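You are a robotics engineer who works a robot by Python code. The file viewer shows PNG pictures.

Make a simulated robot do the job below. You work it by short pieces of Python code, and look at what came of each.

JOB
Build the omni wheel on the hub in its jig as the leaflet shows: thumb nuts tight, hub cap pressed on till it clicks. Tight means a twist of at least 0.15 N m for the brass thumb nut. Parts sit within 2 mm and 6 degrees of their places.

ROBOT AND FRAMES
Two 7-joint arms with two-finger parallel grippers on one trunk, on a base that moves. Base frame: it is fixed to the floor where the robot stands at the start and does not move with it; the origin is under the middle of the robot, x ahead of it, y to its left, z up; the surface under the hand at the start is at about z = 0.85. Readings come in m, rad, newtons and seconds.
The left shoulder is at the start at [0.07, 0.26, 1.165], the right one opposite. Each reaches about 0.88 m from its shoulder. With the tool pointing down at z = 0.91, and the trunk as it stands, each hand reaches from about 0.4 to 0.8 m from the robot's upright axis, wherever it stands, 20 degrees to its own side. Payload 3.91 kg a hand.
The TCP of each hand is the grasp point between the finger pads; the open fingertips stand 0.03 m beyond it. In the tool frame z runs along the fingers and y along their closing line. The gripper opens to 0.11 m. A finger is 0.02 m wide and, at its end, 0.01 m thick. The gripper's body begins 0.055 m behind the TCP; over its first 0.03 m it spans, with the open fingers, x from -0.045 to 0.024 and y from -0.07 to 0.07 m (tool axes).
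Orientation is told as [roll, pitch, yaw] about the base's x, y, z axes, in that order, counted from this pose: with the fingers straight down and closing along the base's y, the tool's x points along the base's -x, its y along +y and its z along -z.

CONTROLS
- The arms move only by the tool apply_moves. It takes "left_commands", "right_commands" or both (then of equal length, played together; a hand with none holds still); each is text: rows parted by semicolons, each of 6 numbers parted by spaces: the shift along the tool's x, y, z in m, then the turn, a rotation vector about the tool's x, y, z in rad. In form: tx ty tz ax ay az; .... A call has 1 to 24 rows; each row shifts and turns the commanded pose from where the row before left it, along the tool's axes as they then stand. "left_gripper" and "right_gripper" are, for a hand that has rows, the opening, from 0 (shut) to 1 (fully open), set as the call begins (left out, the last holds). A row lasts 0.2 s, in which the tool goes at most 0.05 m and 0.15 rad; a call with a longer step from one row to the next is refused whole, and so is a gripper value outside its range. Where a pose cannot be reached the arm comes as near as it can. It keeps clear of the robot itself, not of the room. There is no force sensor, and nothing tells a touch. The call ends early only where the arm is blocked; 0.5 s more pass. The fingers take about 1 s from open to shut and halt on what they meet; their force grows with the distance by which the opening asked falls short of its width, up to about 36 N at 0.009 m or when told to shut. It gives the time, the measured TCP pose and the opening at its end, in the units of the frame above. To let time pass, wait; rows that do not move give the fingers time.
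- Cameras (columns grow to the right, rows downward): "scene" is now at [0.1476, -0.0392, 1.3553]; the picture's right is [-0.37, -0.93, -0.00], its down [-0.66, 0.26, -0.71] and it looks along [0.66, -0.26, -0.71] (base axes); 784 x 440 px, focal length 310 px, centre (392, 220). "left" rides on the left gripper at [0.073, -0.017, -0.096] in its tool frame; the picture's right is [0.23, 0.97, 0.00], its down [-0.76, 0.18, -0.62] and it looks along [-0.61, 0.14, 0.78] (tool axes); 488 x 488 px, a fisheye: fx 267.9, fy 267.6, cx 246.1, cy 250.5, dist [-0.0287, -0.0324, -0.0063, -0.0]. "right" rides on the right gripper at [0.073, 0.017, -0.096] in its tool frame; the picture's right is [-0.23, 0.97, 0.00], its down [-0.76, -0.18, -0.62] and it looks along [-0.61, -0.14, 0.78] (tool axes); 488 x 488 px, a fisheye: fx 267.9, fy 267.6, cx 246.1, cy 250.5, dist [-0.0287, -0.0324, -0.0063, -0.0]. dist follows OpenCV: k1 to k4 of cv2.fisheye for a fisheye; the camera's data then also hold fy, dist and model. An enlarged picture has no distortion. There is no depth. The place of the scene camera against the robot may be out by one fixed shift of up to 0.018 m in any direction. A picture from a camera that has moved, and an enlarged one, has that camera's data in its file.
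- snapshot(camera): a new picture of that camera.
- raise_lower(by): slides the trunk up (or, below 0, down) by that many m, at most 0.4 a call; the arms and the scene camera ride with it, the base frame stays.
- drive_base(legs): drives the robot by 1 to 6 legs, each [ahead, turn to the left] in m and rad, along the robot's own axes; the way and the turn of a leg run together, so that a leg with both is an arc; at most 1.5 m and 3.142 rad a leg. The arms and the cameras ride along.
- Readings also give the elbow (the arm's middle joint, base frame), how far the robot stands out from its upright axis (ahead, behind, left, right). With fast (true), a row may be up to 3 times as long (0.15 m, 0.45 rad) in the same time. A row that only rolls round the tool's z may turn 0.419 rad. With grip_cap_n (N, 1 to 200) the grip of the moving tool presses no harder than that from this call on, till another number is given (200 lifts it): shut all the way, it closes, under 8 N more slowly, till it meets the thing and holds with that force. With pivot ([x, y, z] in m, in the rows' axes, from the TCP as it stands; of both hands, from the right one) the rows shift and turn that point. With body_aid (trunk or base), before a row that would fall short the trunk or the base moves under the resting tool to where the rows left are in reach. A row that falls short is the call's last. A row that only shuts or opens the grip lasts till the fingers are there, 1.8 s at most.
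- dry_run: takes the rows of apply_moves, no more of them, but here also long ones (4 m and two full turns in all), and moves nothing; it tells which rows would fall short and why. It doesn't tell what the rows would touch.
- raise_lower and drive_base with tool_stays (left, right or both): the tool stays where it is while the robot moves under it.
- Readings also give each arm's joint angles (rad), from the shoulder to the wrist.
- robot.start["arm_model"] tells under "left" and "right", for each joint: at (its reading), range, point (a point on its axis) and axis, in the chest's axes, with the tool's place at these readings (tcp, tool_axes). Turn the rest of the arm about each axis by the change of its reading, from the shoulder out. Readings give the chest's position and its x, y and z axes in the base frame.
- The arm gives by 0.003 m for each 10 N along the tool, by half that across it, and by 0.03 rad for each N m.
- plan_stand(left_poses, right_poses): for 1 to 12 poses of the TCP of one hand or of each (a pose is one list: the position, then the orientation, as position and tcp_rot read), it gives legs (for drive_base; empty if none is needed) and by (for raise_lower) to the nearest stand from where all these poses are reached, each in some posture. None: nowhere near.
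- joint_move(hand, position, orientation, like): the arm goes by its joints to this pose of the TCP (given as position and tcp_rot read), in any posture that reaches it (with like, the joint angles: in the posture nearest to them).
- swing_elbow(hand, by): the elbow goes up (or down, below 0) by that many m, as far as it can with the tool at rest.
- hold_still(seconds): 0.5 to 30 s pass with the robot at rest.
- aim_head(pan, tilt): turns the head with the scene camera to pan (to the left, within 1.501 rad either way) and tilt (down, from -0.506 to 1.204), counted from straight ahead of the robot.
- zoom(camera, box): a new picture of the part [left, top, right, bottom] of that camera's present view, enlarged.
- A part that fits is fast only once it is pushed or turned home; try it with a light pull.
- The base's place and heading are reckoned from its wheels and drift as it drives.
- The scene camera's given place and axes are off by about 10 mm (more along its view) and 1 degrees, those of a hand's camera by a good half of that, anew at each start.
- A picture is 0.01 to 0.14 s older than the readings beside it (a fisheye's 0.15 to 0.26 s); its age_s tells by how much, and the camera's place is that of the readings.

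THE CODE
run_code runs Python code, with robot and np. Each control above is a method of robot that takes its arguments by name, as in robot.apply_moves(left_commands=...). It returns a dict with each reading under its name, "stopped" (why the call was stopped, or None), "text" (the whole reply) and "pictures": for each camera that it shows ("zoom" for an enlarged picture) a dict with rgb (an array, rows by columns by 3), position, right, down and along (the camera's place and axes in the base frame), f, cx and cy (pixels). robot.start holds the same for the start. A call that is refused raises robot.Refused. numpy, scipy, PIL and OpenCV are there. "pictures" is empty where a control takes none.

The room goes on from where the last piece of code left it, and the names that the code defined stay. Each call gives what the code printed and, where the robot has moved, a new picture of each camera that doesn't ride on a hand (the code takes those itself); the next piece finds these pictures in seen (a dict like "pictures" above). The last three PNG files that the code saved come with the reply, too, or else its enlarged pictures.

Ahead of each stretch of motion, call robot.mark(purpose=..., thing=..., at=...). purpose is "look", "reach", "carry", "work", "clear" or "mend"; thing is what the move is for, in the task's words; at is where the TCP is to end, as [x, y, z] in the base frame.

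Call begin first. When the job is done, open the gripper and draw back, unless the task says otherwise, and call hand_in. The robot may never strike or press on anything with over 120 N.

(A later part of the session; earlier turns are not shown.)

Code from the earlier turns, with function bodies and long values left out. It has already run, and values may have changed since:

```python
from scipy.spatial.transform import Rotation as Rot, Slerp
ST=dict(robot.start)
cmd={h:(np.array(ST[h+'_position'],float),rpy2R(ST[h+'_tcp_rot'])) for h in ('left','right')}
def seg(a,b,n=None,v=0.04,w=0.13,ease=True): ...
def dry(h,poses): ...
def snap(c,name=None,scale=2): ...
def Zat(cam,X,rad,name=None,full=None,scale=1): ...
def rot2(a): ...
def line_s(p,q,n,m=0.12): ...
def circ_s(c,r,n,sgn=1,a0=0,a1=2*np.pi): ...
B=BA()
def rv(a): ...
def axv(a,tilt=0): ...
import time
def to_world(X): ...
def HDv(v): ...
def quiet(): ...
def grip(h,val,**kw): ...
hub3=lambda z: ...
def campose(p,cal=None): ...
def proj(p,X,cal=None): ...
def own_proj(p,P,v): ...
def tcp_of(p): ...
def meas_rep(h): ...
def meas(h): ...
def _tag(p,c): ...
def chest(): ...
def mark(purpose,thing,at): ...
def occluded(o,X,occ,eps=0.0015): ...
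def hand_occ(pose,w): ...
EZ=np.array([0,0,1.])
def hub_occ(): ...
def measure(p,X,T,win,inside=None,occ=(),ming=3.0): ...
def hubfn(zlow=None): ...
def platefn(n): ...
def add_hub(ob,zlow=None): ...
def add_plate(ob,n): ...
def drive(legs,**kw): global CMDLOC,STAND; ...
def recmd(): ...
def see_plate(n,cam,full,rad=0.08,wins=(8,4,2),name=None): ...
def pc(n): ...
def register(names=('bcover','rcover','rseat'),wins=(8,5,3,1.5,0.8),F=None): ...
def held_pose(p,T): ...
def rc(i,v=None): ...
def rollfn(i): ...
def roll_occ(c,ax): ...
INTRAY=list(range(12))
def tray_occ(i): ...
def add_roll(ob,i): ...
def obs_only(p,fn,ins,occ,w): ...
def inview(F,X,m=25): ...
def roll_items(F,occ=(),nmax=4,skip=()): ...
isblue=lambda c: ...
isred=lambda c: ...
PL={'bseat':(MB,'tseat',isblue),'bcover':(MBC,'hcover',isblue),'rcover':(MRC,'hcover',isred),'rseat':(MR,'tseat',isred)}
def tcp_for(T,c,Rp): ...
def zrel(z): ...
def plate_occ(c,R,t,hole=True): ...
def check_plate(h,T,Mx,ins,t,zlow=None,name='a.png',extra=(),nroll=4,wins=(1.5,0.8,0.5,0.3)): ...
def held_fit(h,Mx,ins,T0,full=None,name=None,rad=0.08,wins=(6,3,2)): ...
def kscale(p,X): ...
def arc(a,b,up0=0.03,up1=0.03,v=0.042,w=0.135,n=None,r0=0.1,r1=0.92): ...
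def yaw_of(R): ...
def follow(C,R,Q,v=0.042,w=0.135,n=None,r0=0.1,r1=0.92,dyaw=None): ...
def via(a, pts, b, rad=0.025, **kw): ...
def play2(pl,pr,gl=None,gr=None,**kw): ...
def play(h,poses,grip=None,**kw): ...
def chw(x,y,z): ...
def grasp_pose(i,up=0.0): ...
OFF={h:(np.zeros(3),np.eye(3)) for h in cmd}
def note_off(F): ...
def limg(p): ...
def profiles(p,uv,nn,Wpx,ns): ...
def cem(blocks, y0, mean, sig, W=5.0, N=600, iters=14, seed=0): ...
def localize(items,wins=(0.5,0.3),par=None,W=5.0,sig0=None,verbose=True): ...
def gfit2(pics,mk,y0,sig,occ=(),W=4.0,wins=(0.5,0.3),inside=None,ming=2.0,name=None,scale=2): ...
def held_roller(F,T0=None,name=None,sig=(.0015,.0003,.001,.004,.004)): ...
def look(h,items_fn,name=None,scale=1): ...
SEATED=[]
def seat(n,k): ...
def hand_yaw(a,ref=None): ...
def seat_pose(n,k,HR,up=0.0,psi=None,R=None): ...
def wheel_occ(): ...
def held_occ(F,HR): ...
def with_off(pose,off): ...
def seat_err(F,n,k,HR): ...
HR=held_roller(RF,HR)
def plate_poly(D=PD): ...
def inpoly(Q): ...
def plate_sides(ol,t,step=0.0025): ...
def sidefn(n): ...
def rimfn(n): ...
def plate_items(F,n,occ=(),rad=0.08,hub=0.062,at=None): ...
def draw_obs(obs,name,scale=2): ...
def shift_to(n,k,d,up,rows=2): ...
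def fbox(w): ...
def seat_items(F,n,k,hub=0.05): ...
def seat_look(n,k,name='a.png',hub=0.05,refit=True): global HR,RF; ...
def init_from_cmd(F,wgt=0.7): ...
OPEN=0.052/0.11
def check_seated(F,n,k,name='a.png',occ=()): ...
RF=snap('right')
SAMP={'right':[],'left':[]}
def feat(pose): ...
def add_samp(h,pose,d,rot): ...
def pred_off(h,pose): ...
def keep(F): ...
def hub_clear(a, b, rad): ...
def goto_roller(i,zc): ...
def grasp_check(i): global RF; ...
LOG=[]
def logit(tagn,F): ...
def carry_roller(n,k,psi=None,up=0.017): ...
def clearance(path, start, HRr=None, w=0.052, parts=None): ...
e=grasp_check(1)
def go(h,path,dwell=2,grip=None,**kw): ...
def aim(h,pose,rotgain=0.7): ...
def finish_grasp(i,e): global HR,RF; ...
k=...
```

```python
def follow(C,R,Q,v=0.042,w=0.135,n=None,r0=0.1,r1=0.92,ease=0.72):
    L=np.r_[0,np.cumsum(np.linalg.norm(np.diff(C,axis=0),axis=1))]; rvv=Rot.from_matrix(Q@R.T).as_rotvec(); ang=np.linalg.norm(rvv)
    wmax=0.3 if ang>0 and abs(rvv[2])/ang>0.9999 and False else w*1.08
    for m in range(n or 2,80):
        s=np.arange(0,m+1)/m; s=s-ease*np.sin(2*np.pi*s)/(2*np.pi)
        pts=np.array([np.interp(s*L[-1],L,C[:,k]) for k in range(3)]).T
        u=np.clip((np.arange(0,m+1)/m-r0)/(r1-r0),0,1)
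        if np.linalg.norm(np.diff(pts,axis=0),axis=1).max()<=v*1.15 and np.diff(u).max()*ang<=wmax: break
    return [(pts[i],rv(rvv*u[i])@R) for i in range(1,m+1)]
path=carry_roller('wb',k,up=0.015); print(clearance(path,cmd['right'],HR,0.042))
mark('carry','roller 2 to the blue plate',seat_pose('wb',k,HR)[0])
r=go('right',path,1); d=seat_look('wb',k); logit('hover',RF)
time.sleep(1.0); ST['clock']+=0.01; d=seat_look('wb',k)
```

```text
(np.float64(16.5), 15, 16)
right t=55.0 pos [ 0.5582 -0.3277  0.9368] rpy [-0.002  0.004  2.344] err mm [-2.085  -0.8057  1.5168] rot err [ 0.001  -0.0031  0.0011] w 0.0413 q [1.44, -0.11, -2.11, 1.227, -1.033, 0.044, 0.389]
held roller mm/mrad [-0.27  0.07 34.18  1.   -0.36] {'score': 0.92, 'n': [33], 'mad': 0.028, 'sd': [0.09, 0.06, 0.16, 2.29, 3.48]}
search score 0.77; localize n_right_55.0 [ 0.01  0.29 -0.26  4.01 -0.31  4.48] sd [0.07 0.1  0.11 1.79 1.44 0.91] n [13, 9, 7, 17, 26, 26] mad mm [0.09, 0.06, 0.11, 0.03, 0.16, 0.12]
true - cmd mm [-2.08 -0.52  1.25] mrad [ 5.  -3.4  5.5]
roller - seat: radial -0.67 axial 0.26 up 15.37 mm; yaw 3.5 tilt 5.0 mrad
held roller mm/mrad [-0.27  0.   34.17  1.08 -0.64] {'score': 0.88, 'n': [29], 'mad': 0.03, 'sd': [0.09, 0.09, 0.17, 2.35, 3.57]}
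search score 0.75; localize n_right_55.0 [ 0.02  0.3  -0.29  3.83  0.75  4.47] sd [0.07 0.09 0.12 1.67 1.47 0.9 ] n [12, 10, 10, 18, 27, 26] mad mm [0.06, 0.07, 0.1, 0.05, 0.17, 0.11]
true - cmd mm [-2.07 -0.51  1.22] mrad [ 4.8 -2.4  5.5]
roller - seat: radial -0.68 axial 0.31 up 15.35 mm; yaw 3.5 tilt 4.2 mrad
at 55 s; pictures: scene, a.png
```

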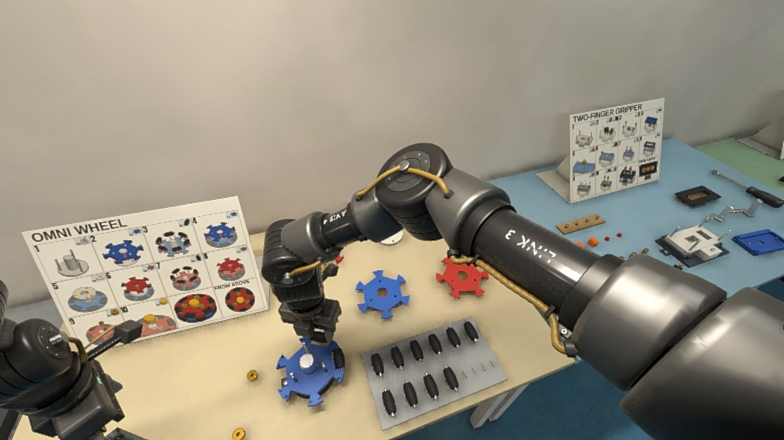

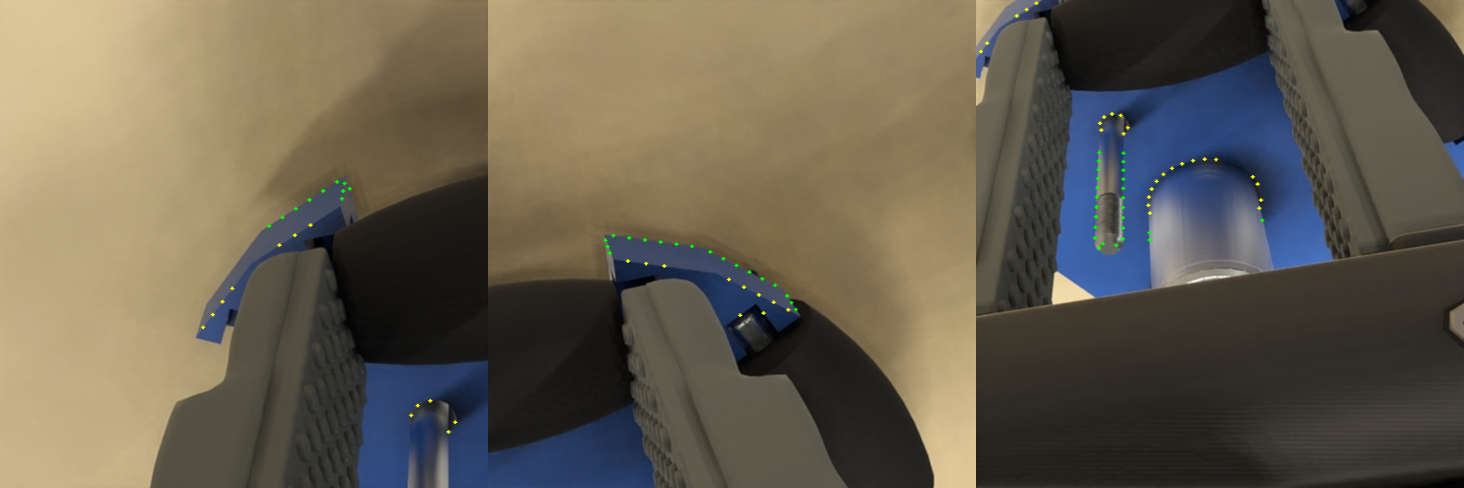

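```python
def lower_in(n,k,d,hub=0.05):
    for it in range(2):
        if abs(d[1])<0.0011 and abs(d[0])<0.0016: break
        go('right',shift_to(n,k,d,0.0135,1),1); d=seat_look(n,k,None,hub)
    keep(RF); z0=OFF['right'][0][2]
    p_=shift_to(n,k,d,0.0012,3); c,C=cmd['right']; p_=[(np.r_[p_[0][0][:2],c[2]-0.0015],C)]+p_
    go('right',p_,1); lag=(meas('right')[0]-cmd['right'][0])[2]-z0
    F=snap('right'); init_from_cmd(F); H2=held_roller(F,HR); slip=np.linalg.norm(H2[:3]-HR[:3])
    print('lag mm %.1f slip %.1f'%(lag*1000,slip*1000))
    if lag>0.0028 or slip>0.0015: print('NOT SURE IT IS IN'); seat_look(n,k); return False
    mark('clear','roller',cmd['right'][0]+[0,0,0.04]); grip('right',OPEN)
    F=snap('right'); c,a=seat(n,k); Zat('right',c,0.042,'a.png',full=F); SEATED.append((c,axv(a+np.pi/2))); return True
def goto_roller(i):
    g=aim('right',grasp_pose(i,0.0005)); c=cmd['right'][0]
    for zc in(c[2]+0.035,zrel(0.082)+0.03+0.018):
        zc=max(zc,0.95); pts=[np.r_[c[:2],zc]]+([np.r_[0.5*(c[:2]+g[0][:2]),zc]] if zc>0.97 else [])+[np.r_[g[0][:2],0.945]]
        path=via(cmd['right'],pts,g,r0=0.22,r1=0.82); cl=clearance(path[1:],path[0],None,0.052,i)
        if cl[0]>4.0: break
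    print('clearance',cl,'zc',zc); return path
def fetch(i,label):
    path=goto_roller(i); mark('reach',label,grasp_pose(i)[0]); go('right',path,1); e=grasp_check(i); logit('pick',RF)
    return finish_grasp(i,e)
if lower_in('wb',4,d): ok=fetch(2,'roller 3')
```

```text
right t=56.1 pos [ 0.5592 -0.3267  0.9241] rpy [0.    0.004 2.344] err mm [-1.3469  0.9016  2.9708] rot err [-0.0005 -0.0017  0.0011] w 0.0413 q [1.414, -0.122, -2.124, 1.18, -1.018, 0.047, 0.365]
held roller mm/mrad [-0.24 -0.   34.17  1.84  0.07] {'score': 0.79, 'n': [30], 'mad': 0.033, 'sd': [0.09, 0.07, 0.17, 2.35, 3.58]}
lag mm 1.7 slip 0.0
right t=56.6 pos [ 0.5601 -0.3282  0.9227] rpy [0.003 0.002 2.344] err mm [-0.4415 -0.5952  1.5708] rot err [-0.0011  0.0018  0.001 ] w 0.0525 q [1.412, -0.124, -2.128, 1.173, -1.018, 0.049, 0.361]
clearance (np.float64(7.8), 0, 12) zc 0.9561292310814379
right t=59.7 pos [ 0.3295 -0.5244  0.9015] rpy [ 0.003 -0.003  1.304] err mm [-1.4988 -1.8881  0.4527] rot err [0.0059 0.0025 0.0058] w 0.0525 q [1.272, 0.611, -2.112, 2.093, -1.035, -0.552, 1.44]
search score 0.86; localize n_right_59.7 [ 0.02 -1.48  1.43 -2.17 -1.12 -1.75] sd [0.06 0.1  0.11 1.55 1.71 0.71] n [43, 46, 45] mad mm [0.03, 0.05, 0.04]
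true - cmd mm [-1.47 -3.37  1.89] mrad [3.7 1.4 4. ]
roller in tool [-1.5255 -1.1222 35.4017]
right t=60.3 pos [ 0.3324 -0.5219  0.8987] rpy [ 0.003 -0.003  1.304] err mm [-0.0557 -0.6096 -0.946 ] rot err [0.0059 0.0025 0.0058] w 0.0525 q [1.272, 0.606, -2.11, 2.089, -1.037, -0.552, 1.445]
search score 0.89; localize n_right_60.3 [-0.73 -2.06  1.61 -0.74 -0.31 -0.06] sd [0.06 0.09 0.11 1.55 1.72 0.7 ] n [44, 45, 46] mad mm [0.05, 0.05, 0.05]
true - cmd mm [-0.78 -2.68  0.66] mrad [5.2 2.2 5.7]
roller in tool [ 0.9296  0.4086 32.7731]
right t=61.7 pos [ 0.3316 -0.5226  0.902 ] rpy [ 0.003 -0.003  1.304] err mm [-0.1577 -0.6177  1.128 ] rot err [0.0059 0.0025 0.0058] w 0.0525 q [1.274, 0.609, -2.112, 2.096, -1.038, -0.553, 1.449]
search score 0.88; localize n_right_61.7 [-1.1  -1.45 -0.88 -0.56 -0.22 -0.1 ] sd [0.06 0.09 0.11 1.56 1.73 0.7 ] n [45, 45, 46] mad mm [0.05, 0.05, 0.05]
true - cmd mm [-1.25 -2.07  0.25] mrad [5.3 2.3 5.7]
roller in tool [ 0.5461 -0.7039 33.5816]
right t=63.2 pos [ 0.3316 -0.5223  0.9018] rpy [ 0.003 -0.003  1.304] err mm [-0.1588 -0.3177  0.928 ] rot err [0.0059 0.0025 0.0058] w 0.0411 q [1.272, 0.607, -2.112, 2.094, -1.04, -0.553, 1.449]
held roller mm/mrad [ 0.14 -0.   33.67 -0.93 -0.88] {'score': 0.88, 'n': [28], 'mad': 0.036, 'sd': [0.09, 0.08, 0.17, 2.4, 3.56]}
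at 64 s; pictures: scene, a.png
```

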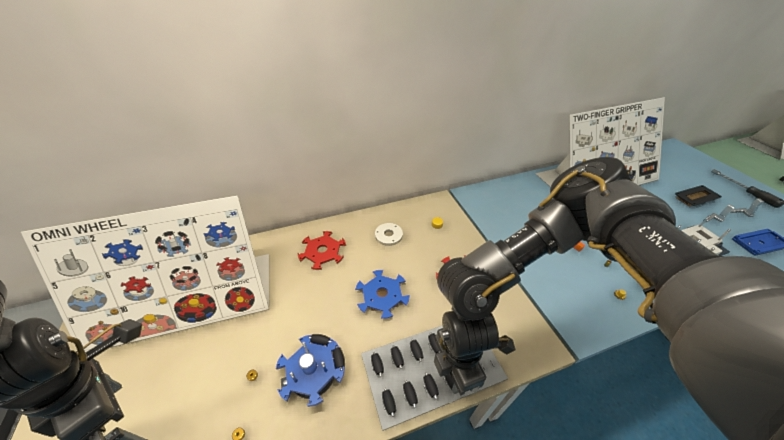

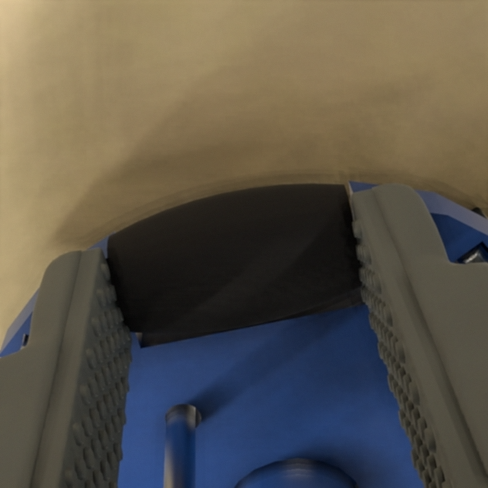

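```python
def finish_grasp(i,e):
    global RF,HR
    good=lambda e: 32.7<e[2]<35.7 and abs(e[1])<2.5 and abs(e[0])<2.5
    for it in range(2):
        if good(e): break
        tp,tR=tcp_of(RF); d=(grasp_pose(i,0.0006)[0]-tp)*0.8; c,C=cmd['right']
        go('right',[(c+d,C)]); e=grasp_check(i); logit('pick',RF)
    if not good(e): print('not aligned'); return False
    grip('right',0,grip_cap_n=16); w=ST['right_grip_width']
    RF=snap('right'); init_from_cmd(RF); HR=held_roller(RF,[e[0]/1000,0,min(e[2],34.5)/1000,0,0])
    ok=0.040<w<0.0425
    if ok: INTRAY.remove(i)
    return ok
def fetch(i,label):
    path=goto_roller(i); mark('reach',label,grasp_pose(i)[0]); go('right',path,3); e=grasp_check(i); logit('pick',RF)
    return finish_grasp(i,e)
def carry_roller(n,k,psi=None,up=0.015):
    hov=seat_pose(n,k,HR,up,psi); g=aim('right',hov); c=cmd['right'][0]
    for zc in(g[0][2]+0.028,zrel(0.082)+0.012+0.034+0.014):
        zc=max(zc,g[0][2]+0.025); mid=c[:2]+(g[0][:2]-c[:2])*0.5
        pts=[np.r_[c[:2],0.953]]+([np.r_[mid,zc]] if zc>0.975 else [])+[np.r_[g[0][:2],zc]]
        path=via(cmd['right'],pts,g,r0=0.12,r1=0.85); cl=clearance(path,cmd['right'],HR,0.042); end=clearance(path[-1:],path[-2],HR,0.042)
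        if cl[0]>min(10,end[0]-1.5): break
    print('clearance',cl,'at end',end[0],'zc %.3f'%zc); return path
def deliver(n,k,label,psi=None,hub=0.05):
    path=carry_roller(n,k,psi); mark('carry',label,seat_pose(n,k,HR,0,psi)[0]); go('right',path,2); d=seat_look(n,k,'b.png',hub); logit('hover',RF)
    return lower_in(n,k,d,hub)
def scene_seats(n,ks,name='c.png',hub=0.062):
    F=snap('scene'); localize(plate_items(F,n,hub=hub))
    for k in ks: check_seated(F,n,k,None)
    Zat('scene',pc(n),0.085,name,full=F,scale=2); return F
scene_seats('wb',[3,4])
ok=deliver('wb',2,'roller 3 to the blue plate')
```

```text
search score 0.90; localize n_scene_63.2 [-0.22  1.41 -0.5  -3.2  -0.66  2.86] sd [0.79 0.86 0.59 1.13 1.21 0.82] n [245, 91, 125] mad mm [0.09, 0.09, 0.15]
seated? radial, axial, up mm, yaw, tilt mrad [-0.42  0.06 -0.81 -2.29 -8.95] {'score': 0.86, 'n': [32], 'mad': 0.039, 'sd': [0.03, 0.38, 0.86, 1.99, 14.65]}
seated? radial, axial, up mm, yaw, tilt mrad [ 0.01  0.87 -0.87 -4.51  0.65] {'score': 1.0, 'n': [24], 'mad': 0.054, 'sd': [0.35, 0.29, 0.85, 5.44, 13.06]}
clearance (np.float64(14.8), 11, 12) at end 14.8 zc 0.963
right t=70.4 pos [ 0.4534 -0.2966  0.9345] rpy [ 0.004 -0.002  0.254] err mm [-1.7542  0.7997 -0.6342] rot err [0.0073 0.001  0.0056] w 0.0411 q [1.314, -0.037, -1.915, 1.607, -1.241, -0.269, 2.738]
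held roller mm/mrad [-0.08  0.07 34.07 -1.48 -1.5 ] {'score': 0.92, 'n': [29], 'mad': 0.027, 'sd': [0.09, 0.1, 0.17, 2.34, 3.57]}
search score 0.74; localize n_right_70.4 [ 0.72 -2.26  1.69 -6.68 -2.82 -1.24] sd [0.08 0.06 0.09 0.97 1.54 0.82] n [14, 18, 11, 22, 30, 27] mad mm [0.2, 0.02, 0.03, 0.05, 0.13, 0.18]
true - cmd mm [-1.02 -1.45  1.05] mrad [ 0.7 -1.8  4.4]
roller - seat: radial -1.02 axial 0.40 up 15.13 mm; yaw 2.2 tilt 3.2 mrad
right t=71.6 pos [ 0.4538 -0.2973  0.9214] rpy [ 0.004 -0.002  0.254] err mm [-0.2669 -0.0308  0.1946] rot err [0.0073 0.001  0.0056] w 0.0411 q [1.292, -0.038, -1.927, 1.576, -1.223, -0.283, 2.712]
held roller mm/mrad [ 0.09 -0.03 33.68  0.49 -0.19] {'score': 0.83, 'n': [29], 'mad': 0.033, 'sd': [0.1, 0.08, 0.18, 2.37, 3.58]}
lag mm -0.9 slip 0.4
right t=72.4 pos [ 0.453  -0.2979  0.9214] rpy [ 0.004 -0.002  0.254] err mm [-1.0648 -0.6336  0.1946] rot err [0.0073 0.001  0.0056] w 0.0524 q [1.29, -0.038, -1.929, 1.58, -1.223, -0.284, 2.714]
at 72 s; pictures: scene, c.png, b.png, a.png
```

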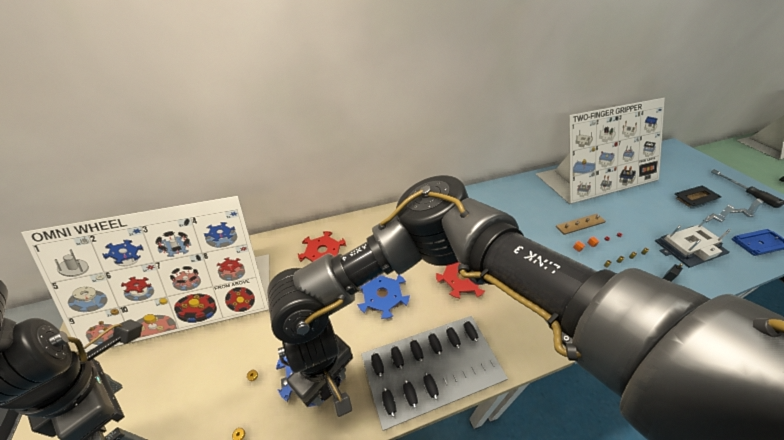

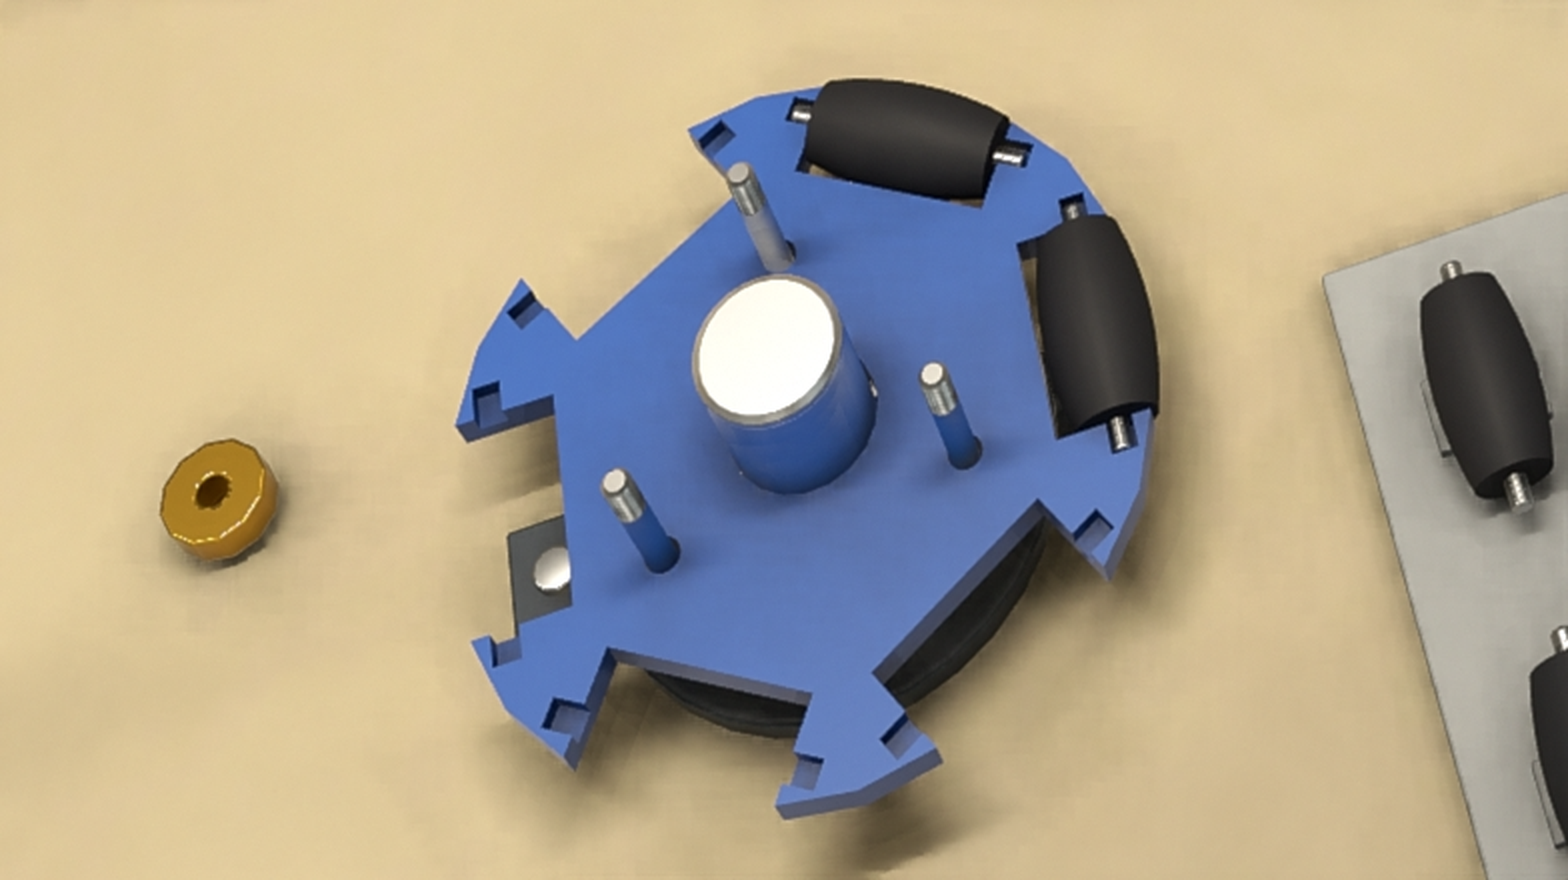

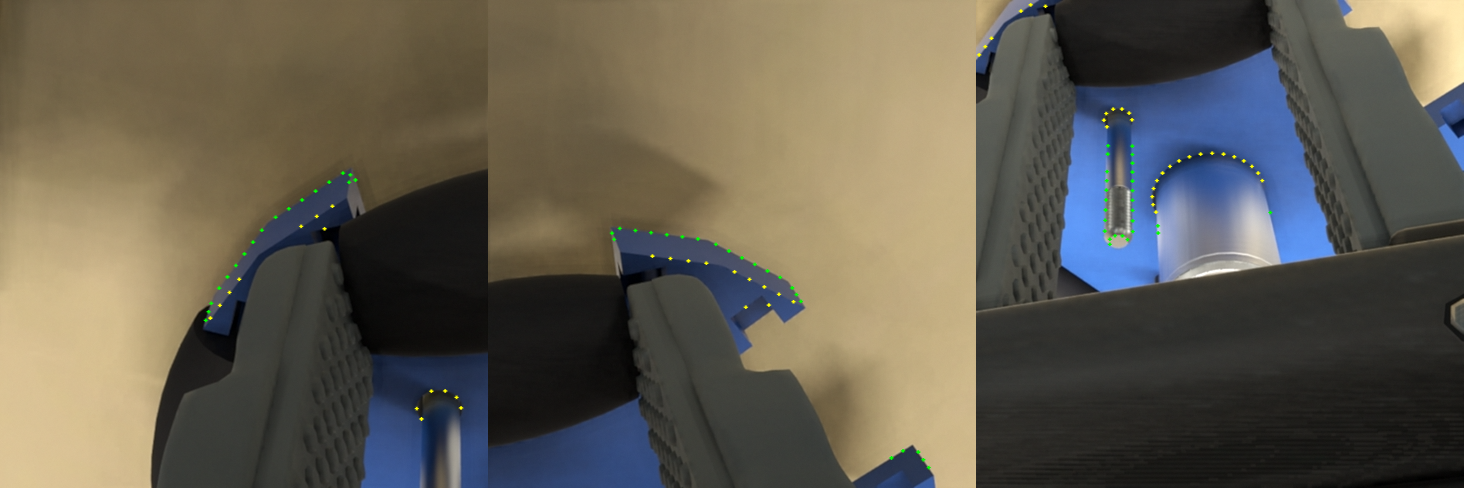

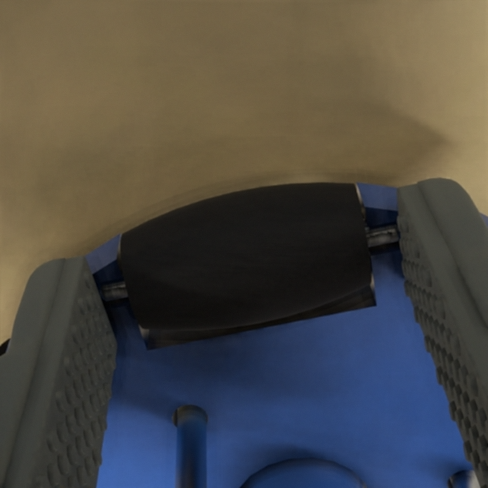

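```python
FIXED=['bcover','rseat','rcover']
def arm_occ():
    L=[]
    for h in('left','right'):
        p,R=meas(h); L+=hand_occ((p,R),ST[h+'_grip_width'])+[('cyl',p-R[:,2]*0.17,R[:,2],0.055,0.09),('box',p+R@[0.08,0,-0.11],R,[0.03,0.04,0.03])]
        el=to_world(ST[h+'_elbow'])[0]; wr=p-R[:,2]*0.2; d=el-wr; n=np.linalg.norm(d); L.append(('cyl',(el+wr)/2,d/n,0.06,n/2+0.05))
    return L
def scene_loc(hub=0.062):
    F=snap('scene'); ao=arm_occ(); it=[(Zat('scene',pc(n),0.085,full=F),platefn(n),PL[n][2],ao) for n in FIXED if inview(F,pc(n))]
    if hub: it.append((Zat('scene',hub3(zrel(0.07)),0.05,full=F),hubfn(hub),None,ao+wheel_occ()))
    localize(it+roll_items(F,ao,2)); return F
def refit_plate(n,F=None,hub=0.062,name='c.png',free_z=False):
    F=F or scene_loc(hub); p=Zat(F['cam'],pc(n),0.085,name,full=F,scale=2); Mx=PL[n][0]; z=pc(n)[2]
    def mk(y,o):
        R=rot2(y[2]); P,T=Mx[0][:-62],Mx[1][:-62]; return P@R.T+[y[0],y[1],z+y[3]],T@R.T
    y0=np.r_[B.v[n],0]; y,q=gfit2([p],mk,y0,[.001,.001,.015,0.002 if free_z else 1e-5],occ=wheel_occ()+(arm_occ() if F['cam']=='scene' else []),inside=PL[n][2])
    print(n,'moved',np.round((y-y0)*1000,2),'from hub',np.round((y[:2]-B.v['hub'][:2])*1000,2),q); B.v[n][:]=y[:3]; return F,y
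for k_ in[k_ for k_ in B.blocks if k_.startswith('wb_')]: B.blocks.pop(k_)
if fetch(3,'roller 4'):
    F,y=refit_plate('wb'); check_seated(F,'wb',2,None)
    ok=deliver('wb',5,'roller 4 to the blue plate')
```

```text
clearance (np.float64(6.5), 0, 11) zc 0.9562054123428715
right t=75.5 pos [ 0.3432 -0.4763  0.9007] rpy [-0.003  0.     1.3  ] err mm [-1.2274  0.6465 -0.0686] rot err [ 0.0027 -0.002   0.0035] w 0.0524 q [1.279, 0.449, -2.121, 2.061, -1.07, -0.541, 1.597]
search score 0.88; localize n_right_75.5 [ 0.54 -1.83  0.35 -0.47  1.16 -0.54] sd [0.06 0.09 0.11 1.54 1.74 0.7 ] n [44, 45, 46] mad mm [0.05, 0.04, 0.05]
true - cmd mm [-0.68 -1.18  0.28] mrad [ 2.2 -0.9  3. ]
roller in tool [ 1.0578  0.0789 33.5177]
right t=77.5 pos [ 0.3444 -0.4761  0.9013] rpy [-0.001  0.     1.299] err mm [-0.0281  0.8508  0.5314] rot err [ 0.0032 -0.0001  0.0025] w 0.0413 q [1.279, 0.45, -2.121, 2.061, -1.07, -0.543, 1.597]
held roller mm/mrad [ 0.9   0.07 33.36  4.75  2.13] {'score': 0.75, 'n': [34], 'mad': 0.04, 'sd': [0.09, 0.05, 0.15, 2.39, 3.49]}
search score 0.88; localize n_scene_77.5 [ 0.08  0.21  0.99  0.12  0.78 -0.46] sd [0.24 0.42 0.35 0.61 0.38 0.16] n [286, 314, 0, 128, 47, 41] mad mm [0.09, 0.07, None, 0.1, 0.2, 0.09]
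wb moved [-0.16  0.2  -0.97  0.  ] from hub [-0.25 -0.51] {'score': 0.94, 'n': [245], 'mad': 0.08, 'sd': [0.04, 0.04, 0.82, 0.01]}
seated? radial, axial, up mm, yaw, tilt mrad [ 0.   -0.09 -1.39  1.54 -1.44] {'score': 0.83, 'n': [33], 'mad': 0.033, 'sd': [0.25, 0.1, 0.74, 4.07, 11.09]}
clearance (np.float64(15.9), 10, 15) at end 16.1 zc 0.992
right t=81.1 pos [ 0.5739 -0.2643  0.9355] rpy [ 0.002 -0.003  0.252] err mm [-3.2791  1.1706  1.0948] rot err [ 0.0033 -0.0028  0.0047] w 0.0413 q [1.346, -0.264, -1.946, 0.932, -1.185, 0.007, 2.337]
held roller mm/mrad [ 0.84  0.07 33.61  5.24  2.6 ] {'score': 1.0, 'n': [34], 'mad': 0.027, 'sd': [0.08, 0.05, 0.14, 2.26, 3.5]}
code16:13: RuntimeWarning: invalid value encountered in sqrt
  nrm=-d*s+sg*np.sqrt(1-s*s)*np.array([-d[1],d[0]]); q=np.array(c[:2])+r*nrm
search score 0.79; Traceback (most recent call last):
  File "code61", line 13, in seat_look
    ob=localize(seat_items(RF,n,k,hub)); note_off(RF)
  File "code54", line 47, in localize
    return _localize(items,wins,sig=(np.maximum(B.pri[par][1],sg)),par=par,verbose=verbose)
  File "code45", line 12, in localize
    k=kscale(p,X); e,nn,ok=measure(p,X,T,max(1.5,w*k),ins,oc); obs.append((p,X,e,nn,ok,k))
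  File "code45", line 4, in kscale
    uv=proj(p,np.array([c,c+1e-3*a,c+1e-3*b])); return np.linalg.svd(uv[1:]-uv[0])[1][0]
                                                       ~~~~~~~~~~~~~^^^^^^^^^^^^^^
numpy.linalg.LinAlgError: SVD did not converge
at 81 s; pictures: scene, c.png
```

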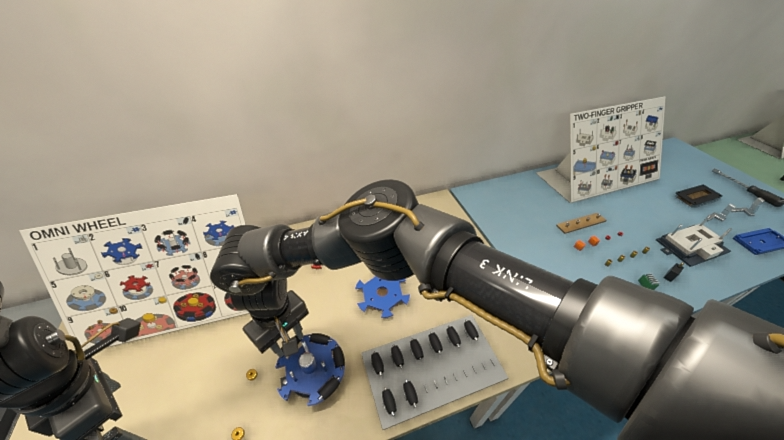

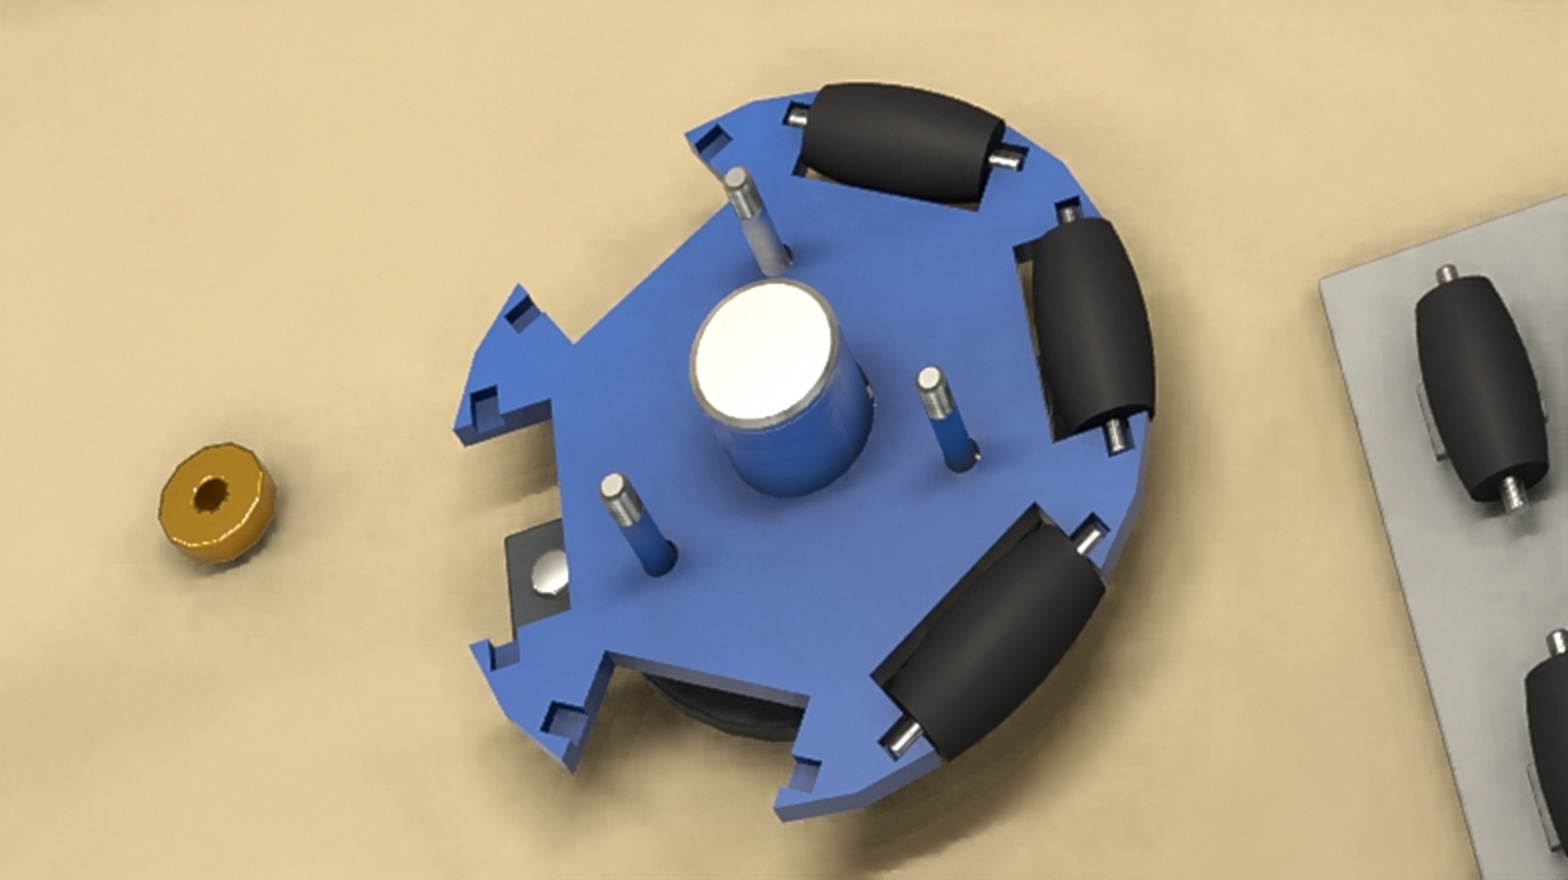

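```python
def cyl_sil(o,c,r,z0,z1,n):
    d=np.array([c[0]-o[0],c[1]-o[1]]); L=np.linalg.norm(d); d/=L; s=min(r/L,0.95); out=[]
    for sg in(1,-1):
        nrm=-d*s+sg*np.sqrt(1-s*s)*np.array([-d[1],d[0]]); q=np.array(c[:2])+r*nrm
        if r/L>0.8: out.append(line_s([*q,z0-0.5],[*q,z1-0.5],n,0.0))   # seen end-on: no outline
        else: out.append(line_s([*q,z0],[*q,z1],n,0.0))
    return np.vstack([a[0] for a in out]),np.vstack([a[1] for a in out])
d=seat_look('wb',5,'b.png'); logit('hover',RF)
```

```text
held roller mm/mrad [ 0.84  0.05 33.67  5.    2.74] {'score': 1.03, 'n': [34], 'mad': 0.03, 'sd': [0.08, 0.05, 0.14, 2.26, 3.5]}
search score 0.79; localize n_right_81.1 [ 1.31 -1.4   0.32 -0.11  1.1   0.16] sd [0.08 0.1  0.11 1.59 1.24 0.78] n [24, 10, 28, 4, 218, 97] mad mm [0.02, 0.03, 0.02, 0.05, 0.12, 0.2]
true - cmd mm [-1.97 -0.23  1.41] mrad [ 3.2 -1.7  4.9]
roller - seat: radial -0.32 axial 1.27 up 15.17 mm; yaw 2.6 tilt 2.2 mrad
at 81 s; pictures: b.png
```

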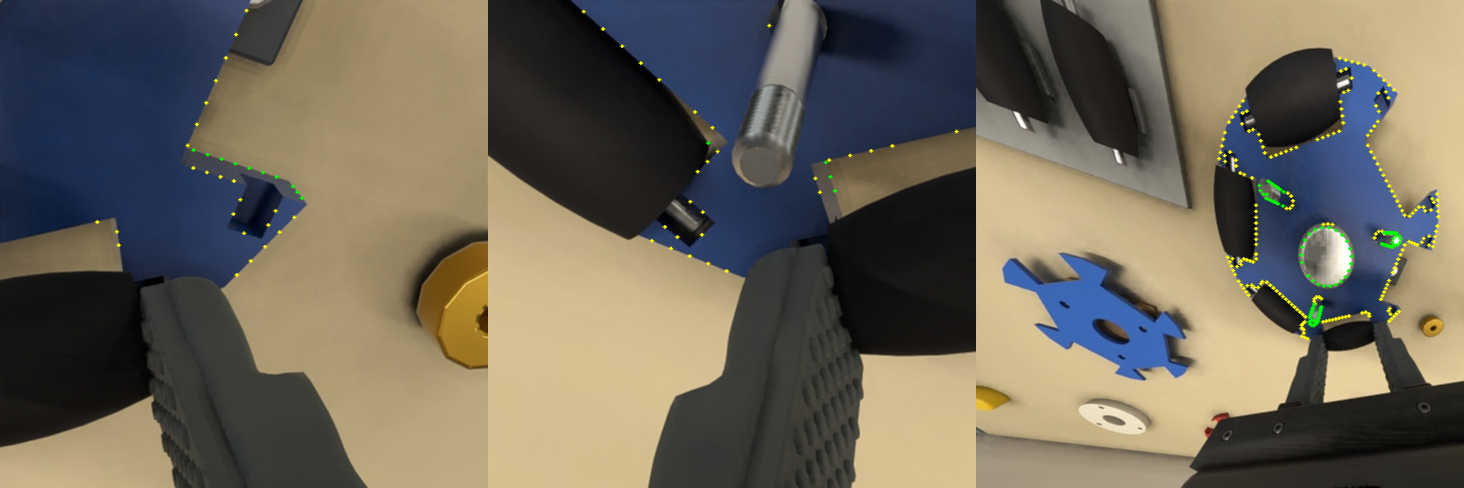

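```python
def lower_in(n,k,d,hub=0.05):
    for it in range(2):
        if abs(d[1])<0.0018 and abs(d[0])<0.002: break
        go('right',shift_to(n,k,d,0.014,1),2); d=seat_look(n,k,None,hub)
    keep(RF); z0=OFF['right'][0][2]; a=seat(n,k)[1]; c,C=cmd['right']; lat=-rot2(a)@np.array([d[0],d[1],0])
    ups=[d[2]-0.001,min(d[2]-0.003,0.012),0.007,0.003,0.0012]
    go('right',[(c+lat+[0,0,u-d[2]],C) for u in ups],1); lag=(meas('right')[0]-cmd['right'][0])[2]-z0
    F=snap('right'); init_from_cmd(F); H2=held_roller(F,HR); slip=np.linalg.norm(H2[:3]-HR[:3])
    print('lag mm %.1f slip %.1f'%(lag*1000,slip*1000))
    if lag>0.0032 or slip>0.0015: print('NOT SURE IT IS IN'); seat_look(n,k); return False
    mark('clear','roller',cmd['right'][0]+[0,0,0.04]); grip('right',OPEN)
    F=snap('right'); c,a=seat(n,k); Zat('right',c,0.042,'a.png',full=F); SEATED.append((c,axv(a+np.pi/2))); return True
if lower_in('wb',5,d) and fetch(4,'roller 5'):
    F,y=refit_plate('wb'); check_seated(F,'wb',5,None)
    ok=deliver('wb',1,'roller 5 to the blue plate')
```

```text
right t=82.6 pos [ 0.5754 -0.2662  0.9203] rpy [ 0.002 -0.003  0.252] err mm [-2.3989  0.4263 -0.1362] rot err [ 0.0033 -0.0028  0.0047] w 0.0413 q [1.316, -0.276, -1.965, 0.88, -1.162, 0.01, 2.306]
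held roller mm/mrad [ 0.78  0.08 33.77  4.83  3.28] {'score': 0.86, 'n': [28], 'mad': 0.029, 'sd': [0.09, 0.05, 0.16, 2.29, 3.5]}
lag mm -1.6 slip 0.1
right t=83.4 pos [ 0.5759 -0.2661  0.9202] rpy [ 0.002 -0.003  0.252] err mm [-1.8992  0.5281 -0.2362] rot err [ 0.0033 -0.0028  0.0047] w 0.0522 q [1.316, -0.278, -1.967, 0.876, -1.162, 0.012, 2.304]
clearance (np.float64(7.8), 0, 12) zc 0.9802846436305289
right t=86.7 pos [ 0.3589 -0.4321  0.9014] rpy [-0.001 -0.001  1.3  ] err mm [2.0349 0.092  0.4238] rot err [ 0.0037 -0.001   0.0017] w 0.0522 q [1.316, 0.304, -2.126, 2.035, -1.091, -0.492, 1.728]
search score 0.89; localize n_right_86.7 [-1.91 -1.29 -0.36 -1.14 -0.99  1.91] sd [0.06 0.09 0.1  1.53 1.74 0.69] n [44, 46, 45] mad mm [0.03, 0.05, 0.03]
true - cmd mm [ 0.13 -1.21  0.06] mrad [ 2.6 -2.   3.7]
roller in tool [ 0.7973  1.1422 33.5012]
right t=88.2 pos [ 0.359  -0.4317  0.9035] rpy [ 0.001 -0.001  1.3  ] err mm [2.1335 0.4923 2.5238] rot err [0.0042 0.001  0.0017] w 0.0409 q [1.318, 0.304, -2.124, 2.033, -1.093, -0.489, 1.726]
held roller mm/mrad [ 1.    0.08 34.14 -1.12 -0.82] {'score': 0.81, 'n': [30], 'mad': 0.035, 'sd': [0.09, 0.06, 0.16, 2.37, 3.53]}
search score 0.83; localize n_scene_88.2 [ 0.17  0.47  0.96 -0.24  0.97 -0.6 ] sd [0.23 0.43 0.38 0.65 0.39 0.15] n [130, 314, 0, 124, 27] mad mm [0.06, 0.06, None, 0.08, 0.1]
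wb moved [-0.04 -0.03  0.98  0.  ] from hub [-0.29 -0.54] {'score': 0.9, 'n': [243], 'mad': 0.083, 'sd': [0.04, 0.04, 0.83, 0.01]}
seated? radial, axial, up mm, yaw, tilt mrad [-0.01 -0.77 -0.39  4.32  1.6 ] {'score': 1.03, 'n': [22], 'mad': 0.018, 'sd': [0.46, 0.11, 0.86, 4.83, 8.87]}
clearance (np.float64(11.7), 7, 10) at end 15.9 zc 0.963
right t=90.8 pos [ 0.4675 -0.2368  0.9373] rpy [-0.002  0.     2.346] err mm [-3.2982 -0.3145  1.9916] rot err [ 0.0038 -0.0027  0.0042] w 0.0409 q [1.417, -0.241, -2.065, 1.457, -1.1, -0.101, 0.717]
held roller mm/mrad [ 0.89  0.11 34.37 -1.49 -1.08] {'score': 1.03, 'n': [30], 'mad': 0.028, 'sd': [0.08, 0.06, 0.16, 2.25, 3.52]}
search score 0.79; localize n_right_90.8 [ 1.02 -2.13 -0.    0.1   1.28  1.78] sd [0.1  0.08 0.11 1.01 1.52 0.89] n [17, 1, 36, 3, 211, 124] mad mm [0.04, 0.0, 0.04, 0.08, 0.17, 0.16]
true - cmd mm [-2.28 -2.44  1.99] mrad [ 3.9 -1.5  5.9]
roller - seat: radial -0.70 axial 1.73 up 15.94 mm; yaw 2.8 tilt -1.2 mrad
right t=92.3 pos [ 0.4696 -0.2348  0.9219] rpy [-0.002  0.     2.346] err mm [-1.9465 -0.0244  1.3327] rot err [ 0.0038 -0.0027  0.0042] w 0.0409 q [1.36, -0.236, -2.03, 1.407, -1.133, -0.138, 0.665]
held roller mm/mrad [ 0.85  0.14 34.43 -1.77 -0.72] {'score': 1.02, 'n': [30], 'mad': 0.025, 'sd': [0.09, 0.07, 0.16, 2.27, 3.53]}
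lag mm -0.7 slip 0.1
right t=93.1 pos [ 0.4699 -0.2346  0.9215] rpy [-0.002 -0.002  2.346] err mm [-1.6472  0.1767  0.9327] rot err [ 0.0053 -0.0013  0.0042] w 0.0522 q [1.36, -0.237, -2.032, 1.403, -1.133, -0.136, 0.663]
at 93 s; pictures: scene, c.png, b.png, a.png
```

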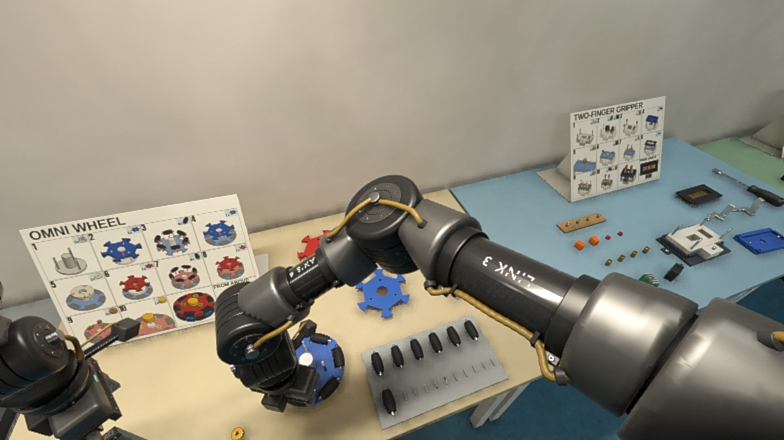

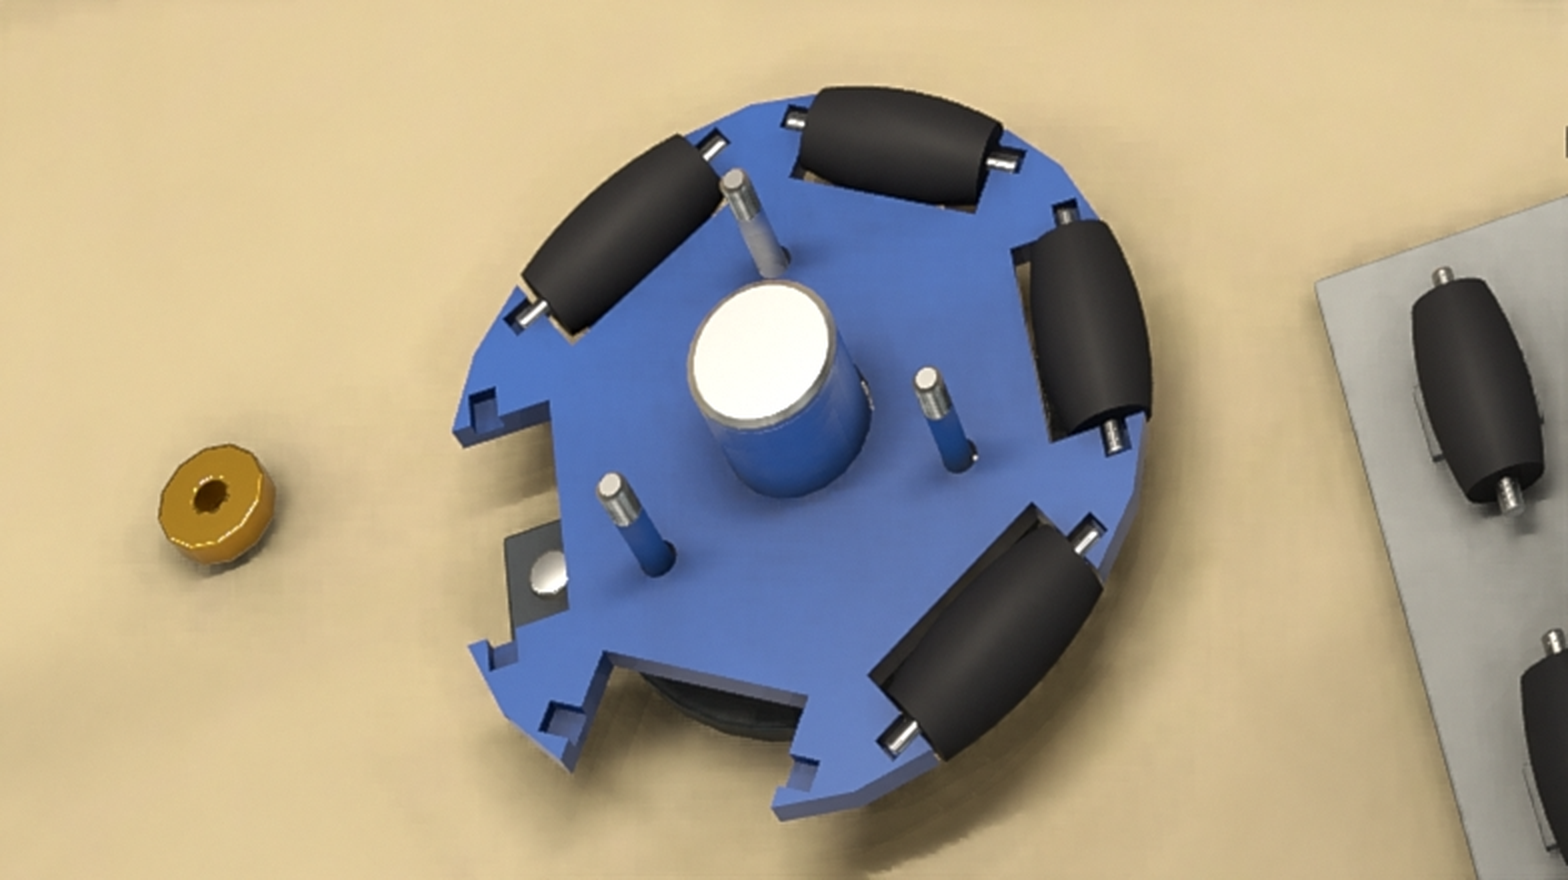

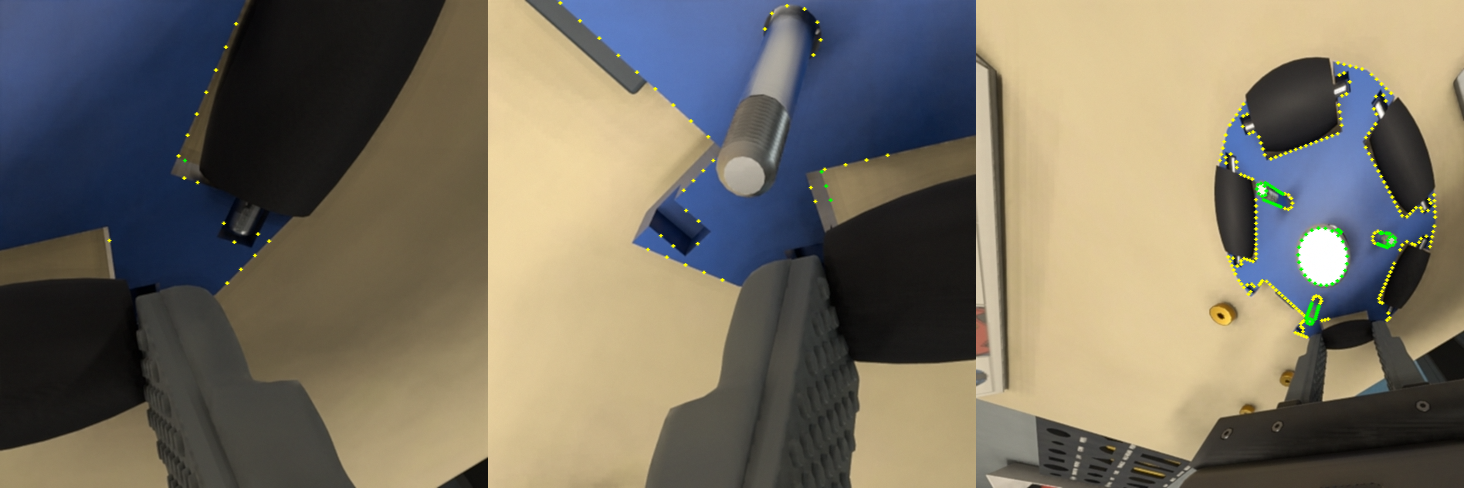

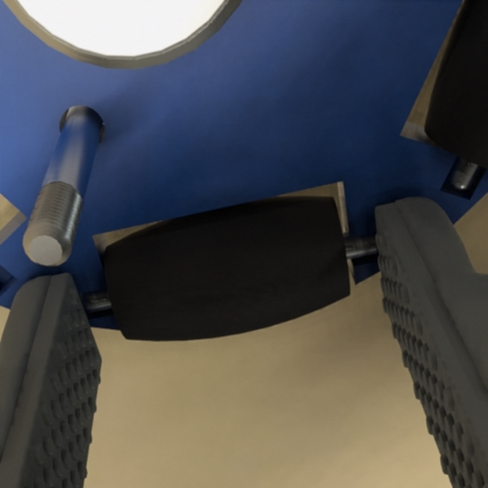

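```python
if fetch(5,'roller 6'):
    F,y=refit_plate('wb'); check_seated(F,'wb',1,None)
    path=carry_roller('wb',0); r=dry('right',path+[seat_pose('wb',0,HR)])
    if 'every row' in r['text']: ok=deliver('wb',0,'roller 6 to the blue plate')
```

```text
clearance (np.float64(5.0), 0, 11) zc 0.9802846436305289
right t=96.2 pos [ 0.367  -0.3872  0.9018] rpy [ 0.002 -0.002  1.3  ] err mm [-2.0386 -0.2046  0.7532] rot err [0.0049 0.0008 0.0023] w 0.0522 q [1.274, 0.197, -2.053, 1.962, -1.169, -0.469, 1.789]
search score 0.86; localize n_right_96.2 [-0.52 -1.89 -0.15 -1.34 -0.34 -0.16] sd [0.06 0.09 0.11 1.54 1.71 0.71] n [44, 46, 46] mad mm [0.04, 0.05, 0.04]
true - cmd mm [-2.55 -2.1   0.61] mrad [3.6 0.5 2.1]
roller in tool [-0.9967 -1.4701 34.1185]
right t=97.3 pos [ 0.3673 -0.3871  0.9017] rpy [0.004 0.    1.3  ] err mm [-1.739  -0.1036  0.6532] rot err [0.0035 0.0033 0.0023] w 0.0414 q [1.274, 0.197, -2.053, 1.96, -1.169, -0.466, 1.787]
held roller mm/mrad [-1.04 -0.   34.29  4.65  3.33] {'score': 0.86, 'n': [35], 'mad': 0.059, 'sd': [0.09, 0.05, 0.15, 2.43, 3.49]}
search score 0.81; localize n_scene_97.3 [ 0.    0.59  0.37 -0.24  0.29 -0.89] sd [0.18 0.34 0.23 0.48 0.25 0.14] n [54, 314, 0, 124, 21, 48] mad mm [0.06, 0.06, None, 0.07, 0.09, 0.08]
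wb moved [ 0.22  0.16 -4.5   0.  ] from hub [-0.07 -0.38] {'score': 0.92, 'n': [215], 'mad': 0.066, 'sd': [0.04, 0.03, 0.83, 0.01]}
seated? radial, axial, up mm, yaw, tilt mrad [ 0.04 -0.51 -0.47  1.37  7.32] {'score': 0.95, 'n': [33], 'mad': 0.016, 'sd': [0.17, 0.27, 0.78, 3.57, 14.35]}
clearance (np.float64(13.7), 8, 12) at end 13.7 zc 0.992
every row is in reach
clearance (np.float64(13.7), 8, 12) at end 13.7 zc 0.992
right t=104.9 pos [ 0.5316 -0.2222  0.9365] rpy [ 0.    -0.002  1.292] err mm [-1.5574 -0.426   1.7694] rot err [ 0.0041 -0.0014  0.0021] w 0.0414 q [1.393, -0.325, -2.039, 1.108, -1.129, 0.024, 1.536]
held roller mm/mrad [-1.12  0.03 34.47  5.49  4.93] {'score': 1.01, 'n': [34], 'mad': 0.028, 'sd': [0.08, 0.05, 0.14, 2.29, 3.49]}
search score 0.79; localize n_right_104.9 [ 0.65 -0.95 -0.69 -0.42  0.57  0.45] sd [0.1  0.08 0.11 1.29 1.44 0.91] n [20, 1, 30, 2, 188, 104] mad mm [0.05, 0.03, 0.02, 0.03, 0.19, 0.15]
true - cmd mm [-0.9  -1.38  1.08] mrad [ 3.7 -0.8  2.5]
roller - seat: radial 0.30 axial -1.26 up 14.35 mm; yaw -0.8 tilt 0.4 mrad
right t=106.3 pos [ 0.529  -0.2209  0.9242] rpy [0.    0.    1.294] err mm [-2.8703  0.8135  2.6235] rot err [ 0.0022 -0.0008  0.0041] w 0.0414 q [1.367, -0.333, -2.053, 1.08, -1.115, 0.017, 1.522]
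held roller mm/mrad [-1.23 -0.1  34.64  5.6   5.04] {'score': 0.95, 'n': [33], 'mad': 0.033, 'sd': [0.09, 0.05, 0.15, 2.38, 3.5]}
lag mm 1.5 slip 0.2
right t=107.2 pos [ 0.5292 -0.2207  0.924 ] rpy [0.    0.    1.294] err mm [-2.6711  1.0143  2.4235] rot err [ 0.0022 -0.0008  0.0041] w 0.0524 q [1.367, -0.333, -2.054, 1.079, -1.115, 0.017, 1.52]
at 107 s; pictures: scene, c.png, b.png, a.png
```

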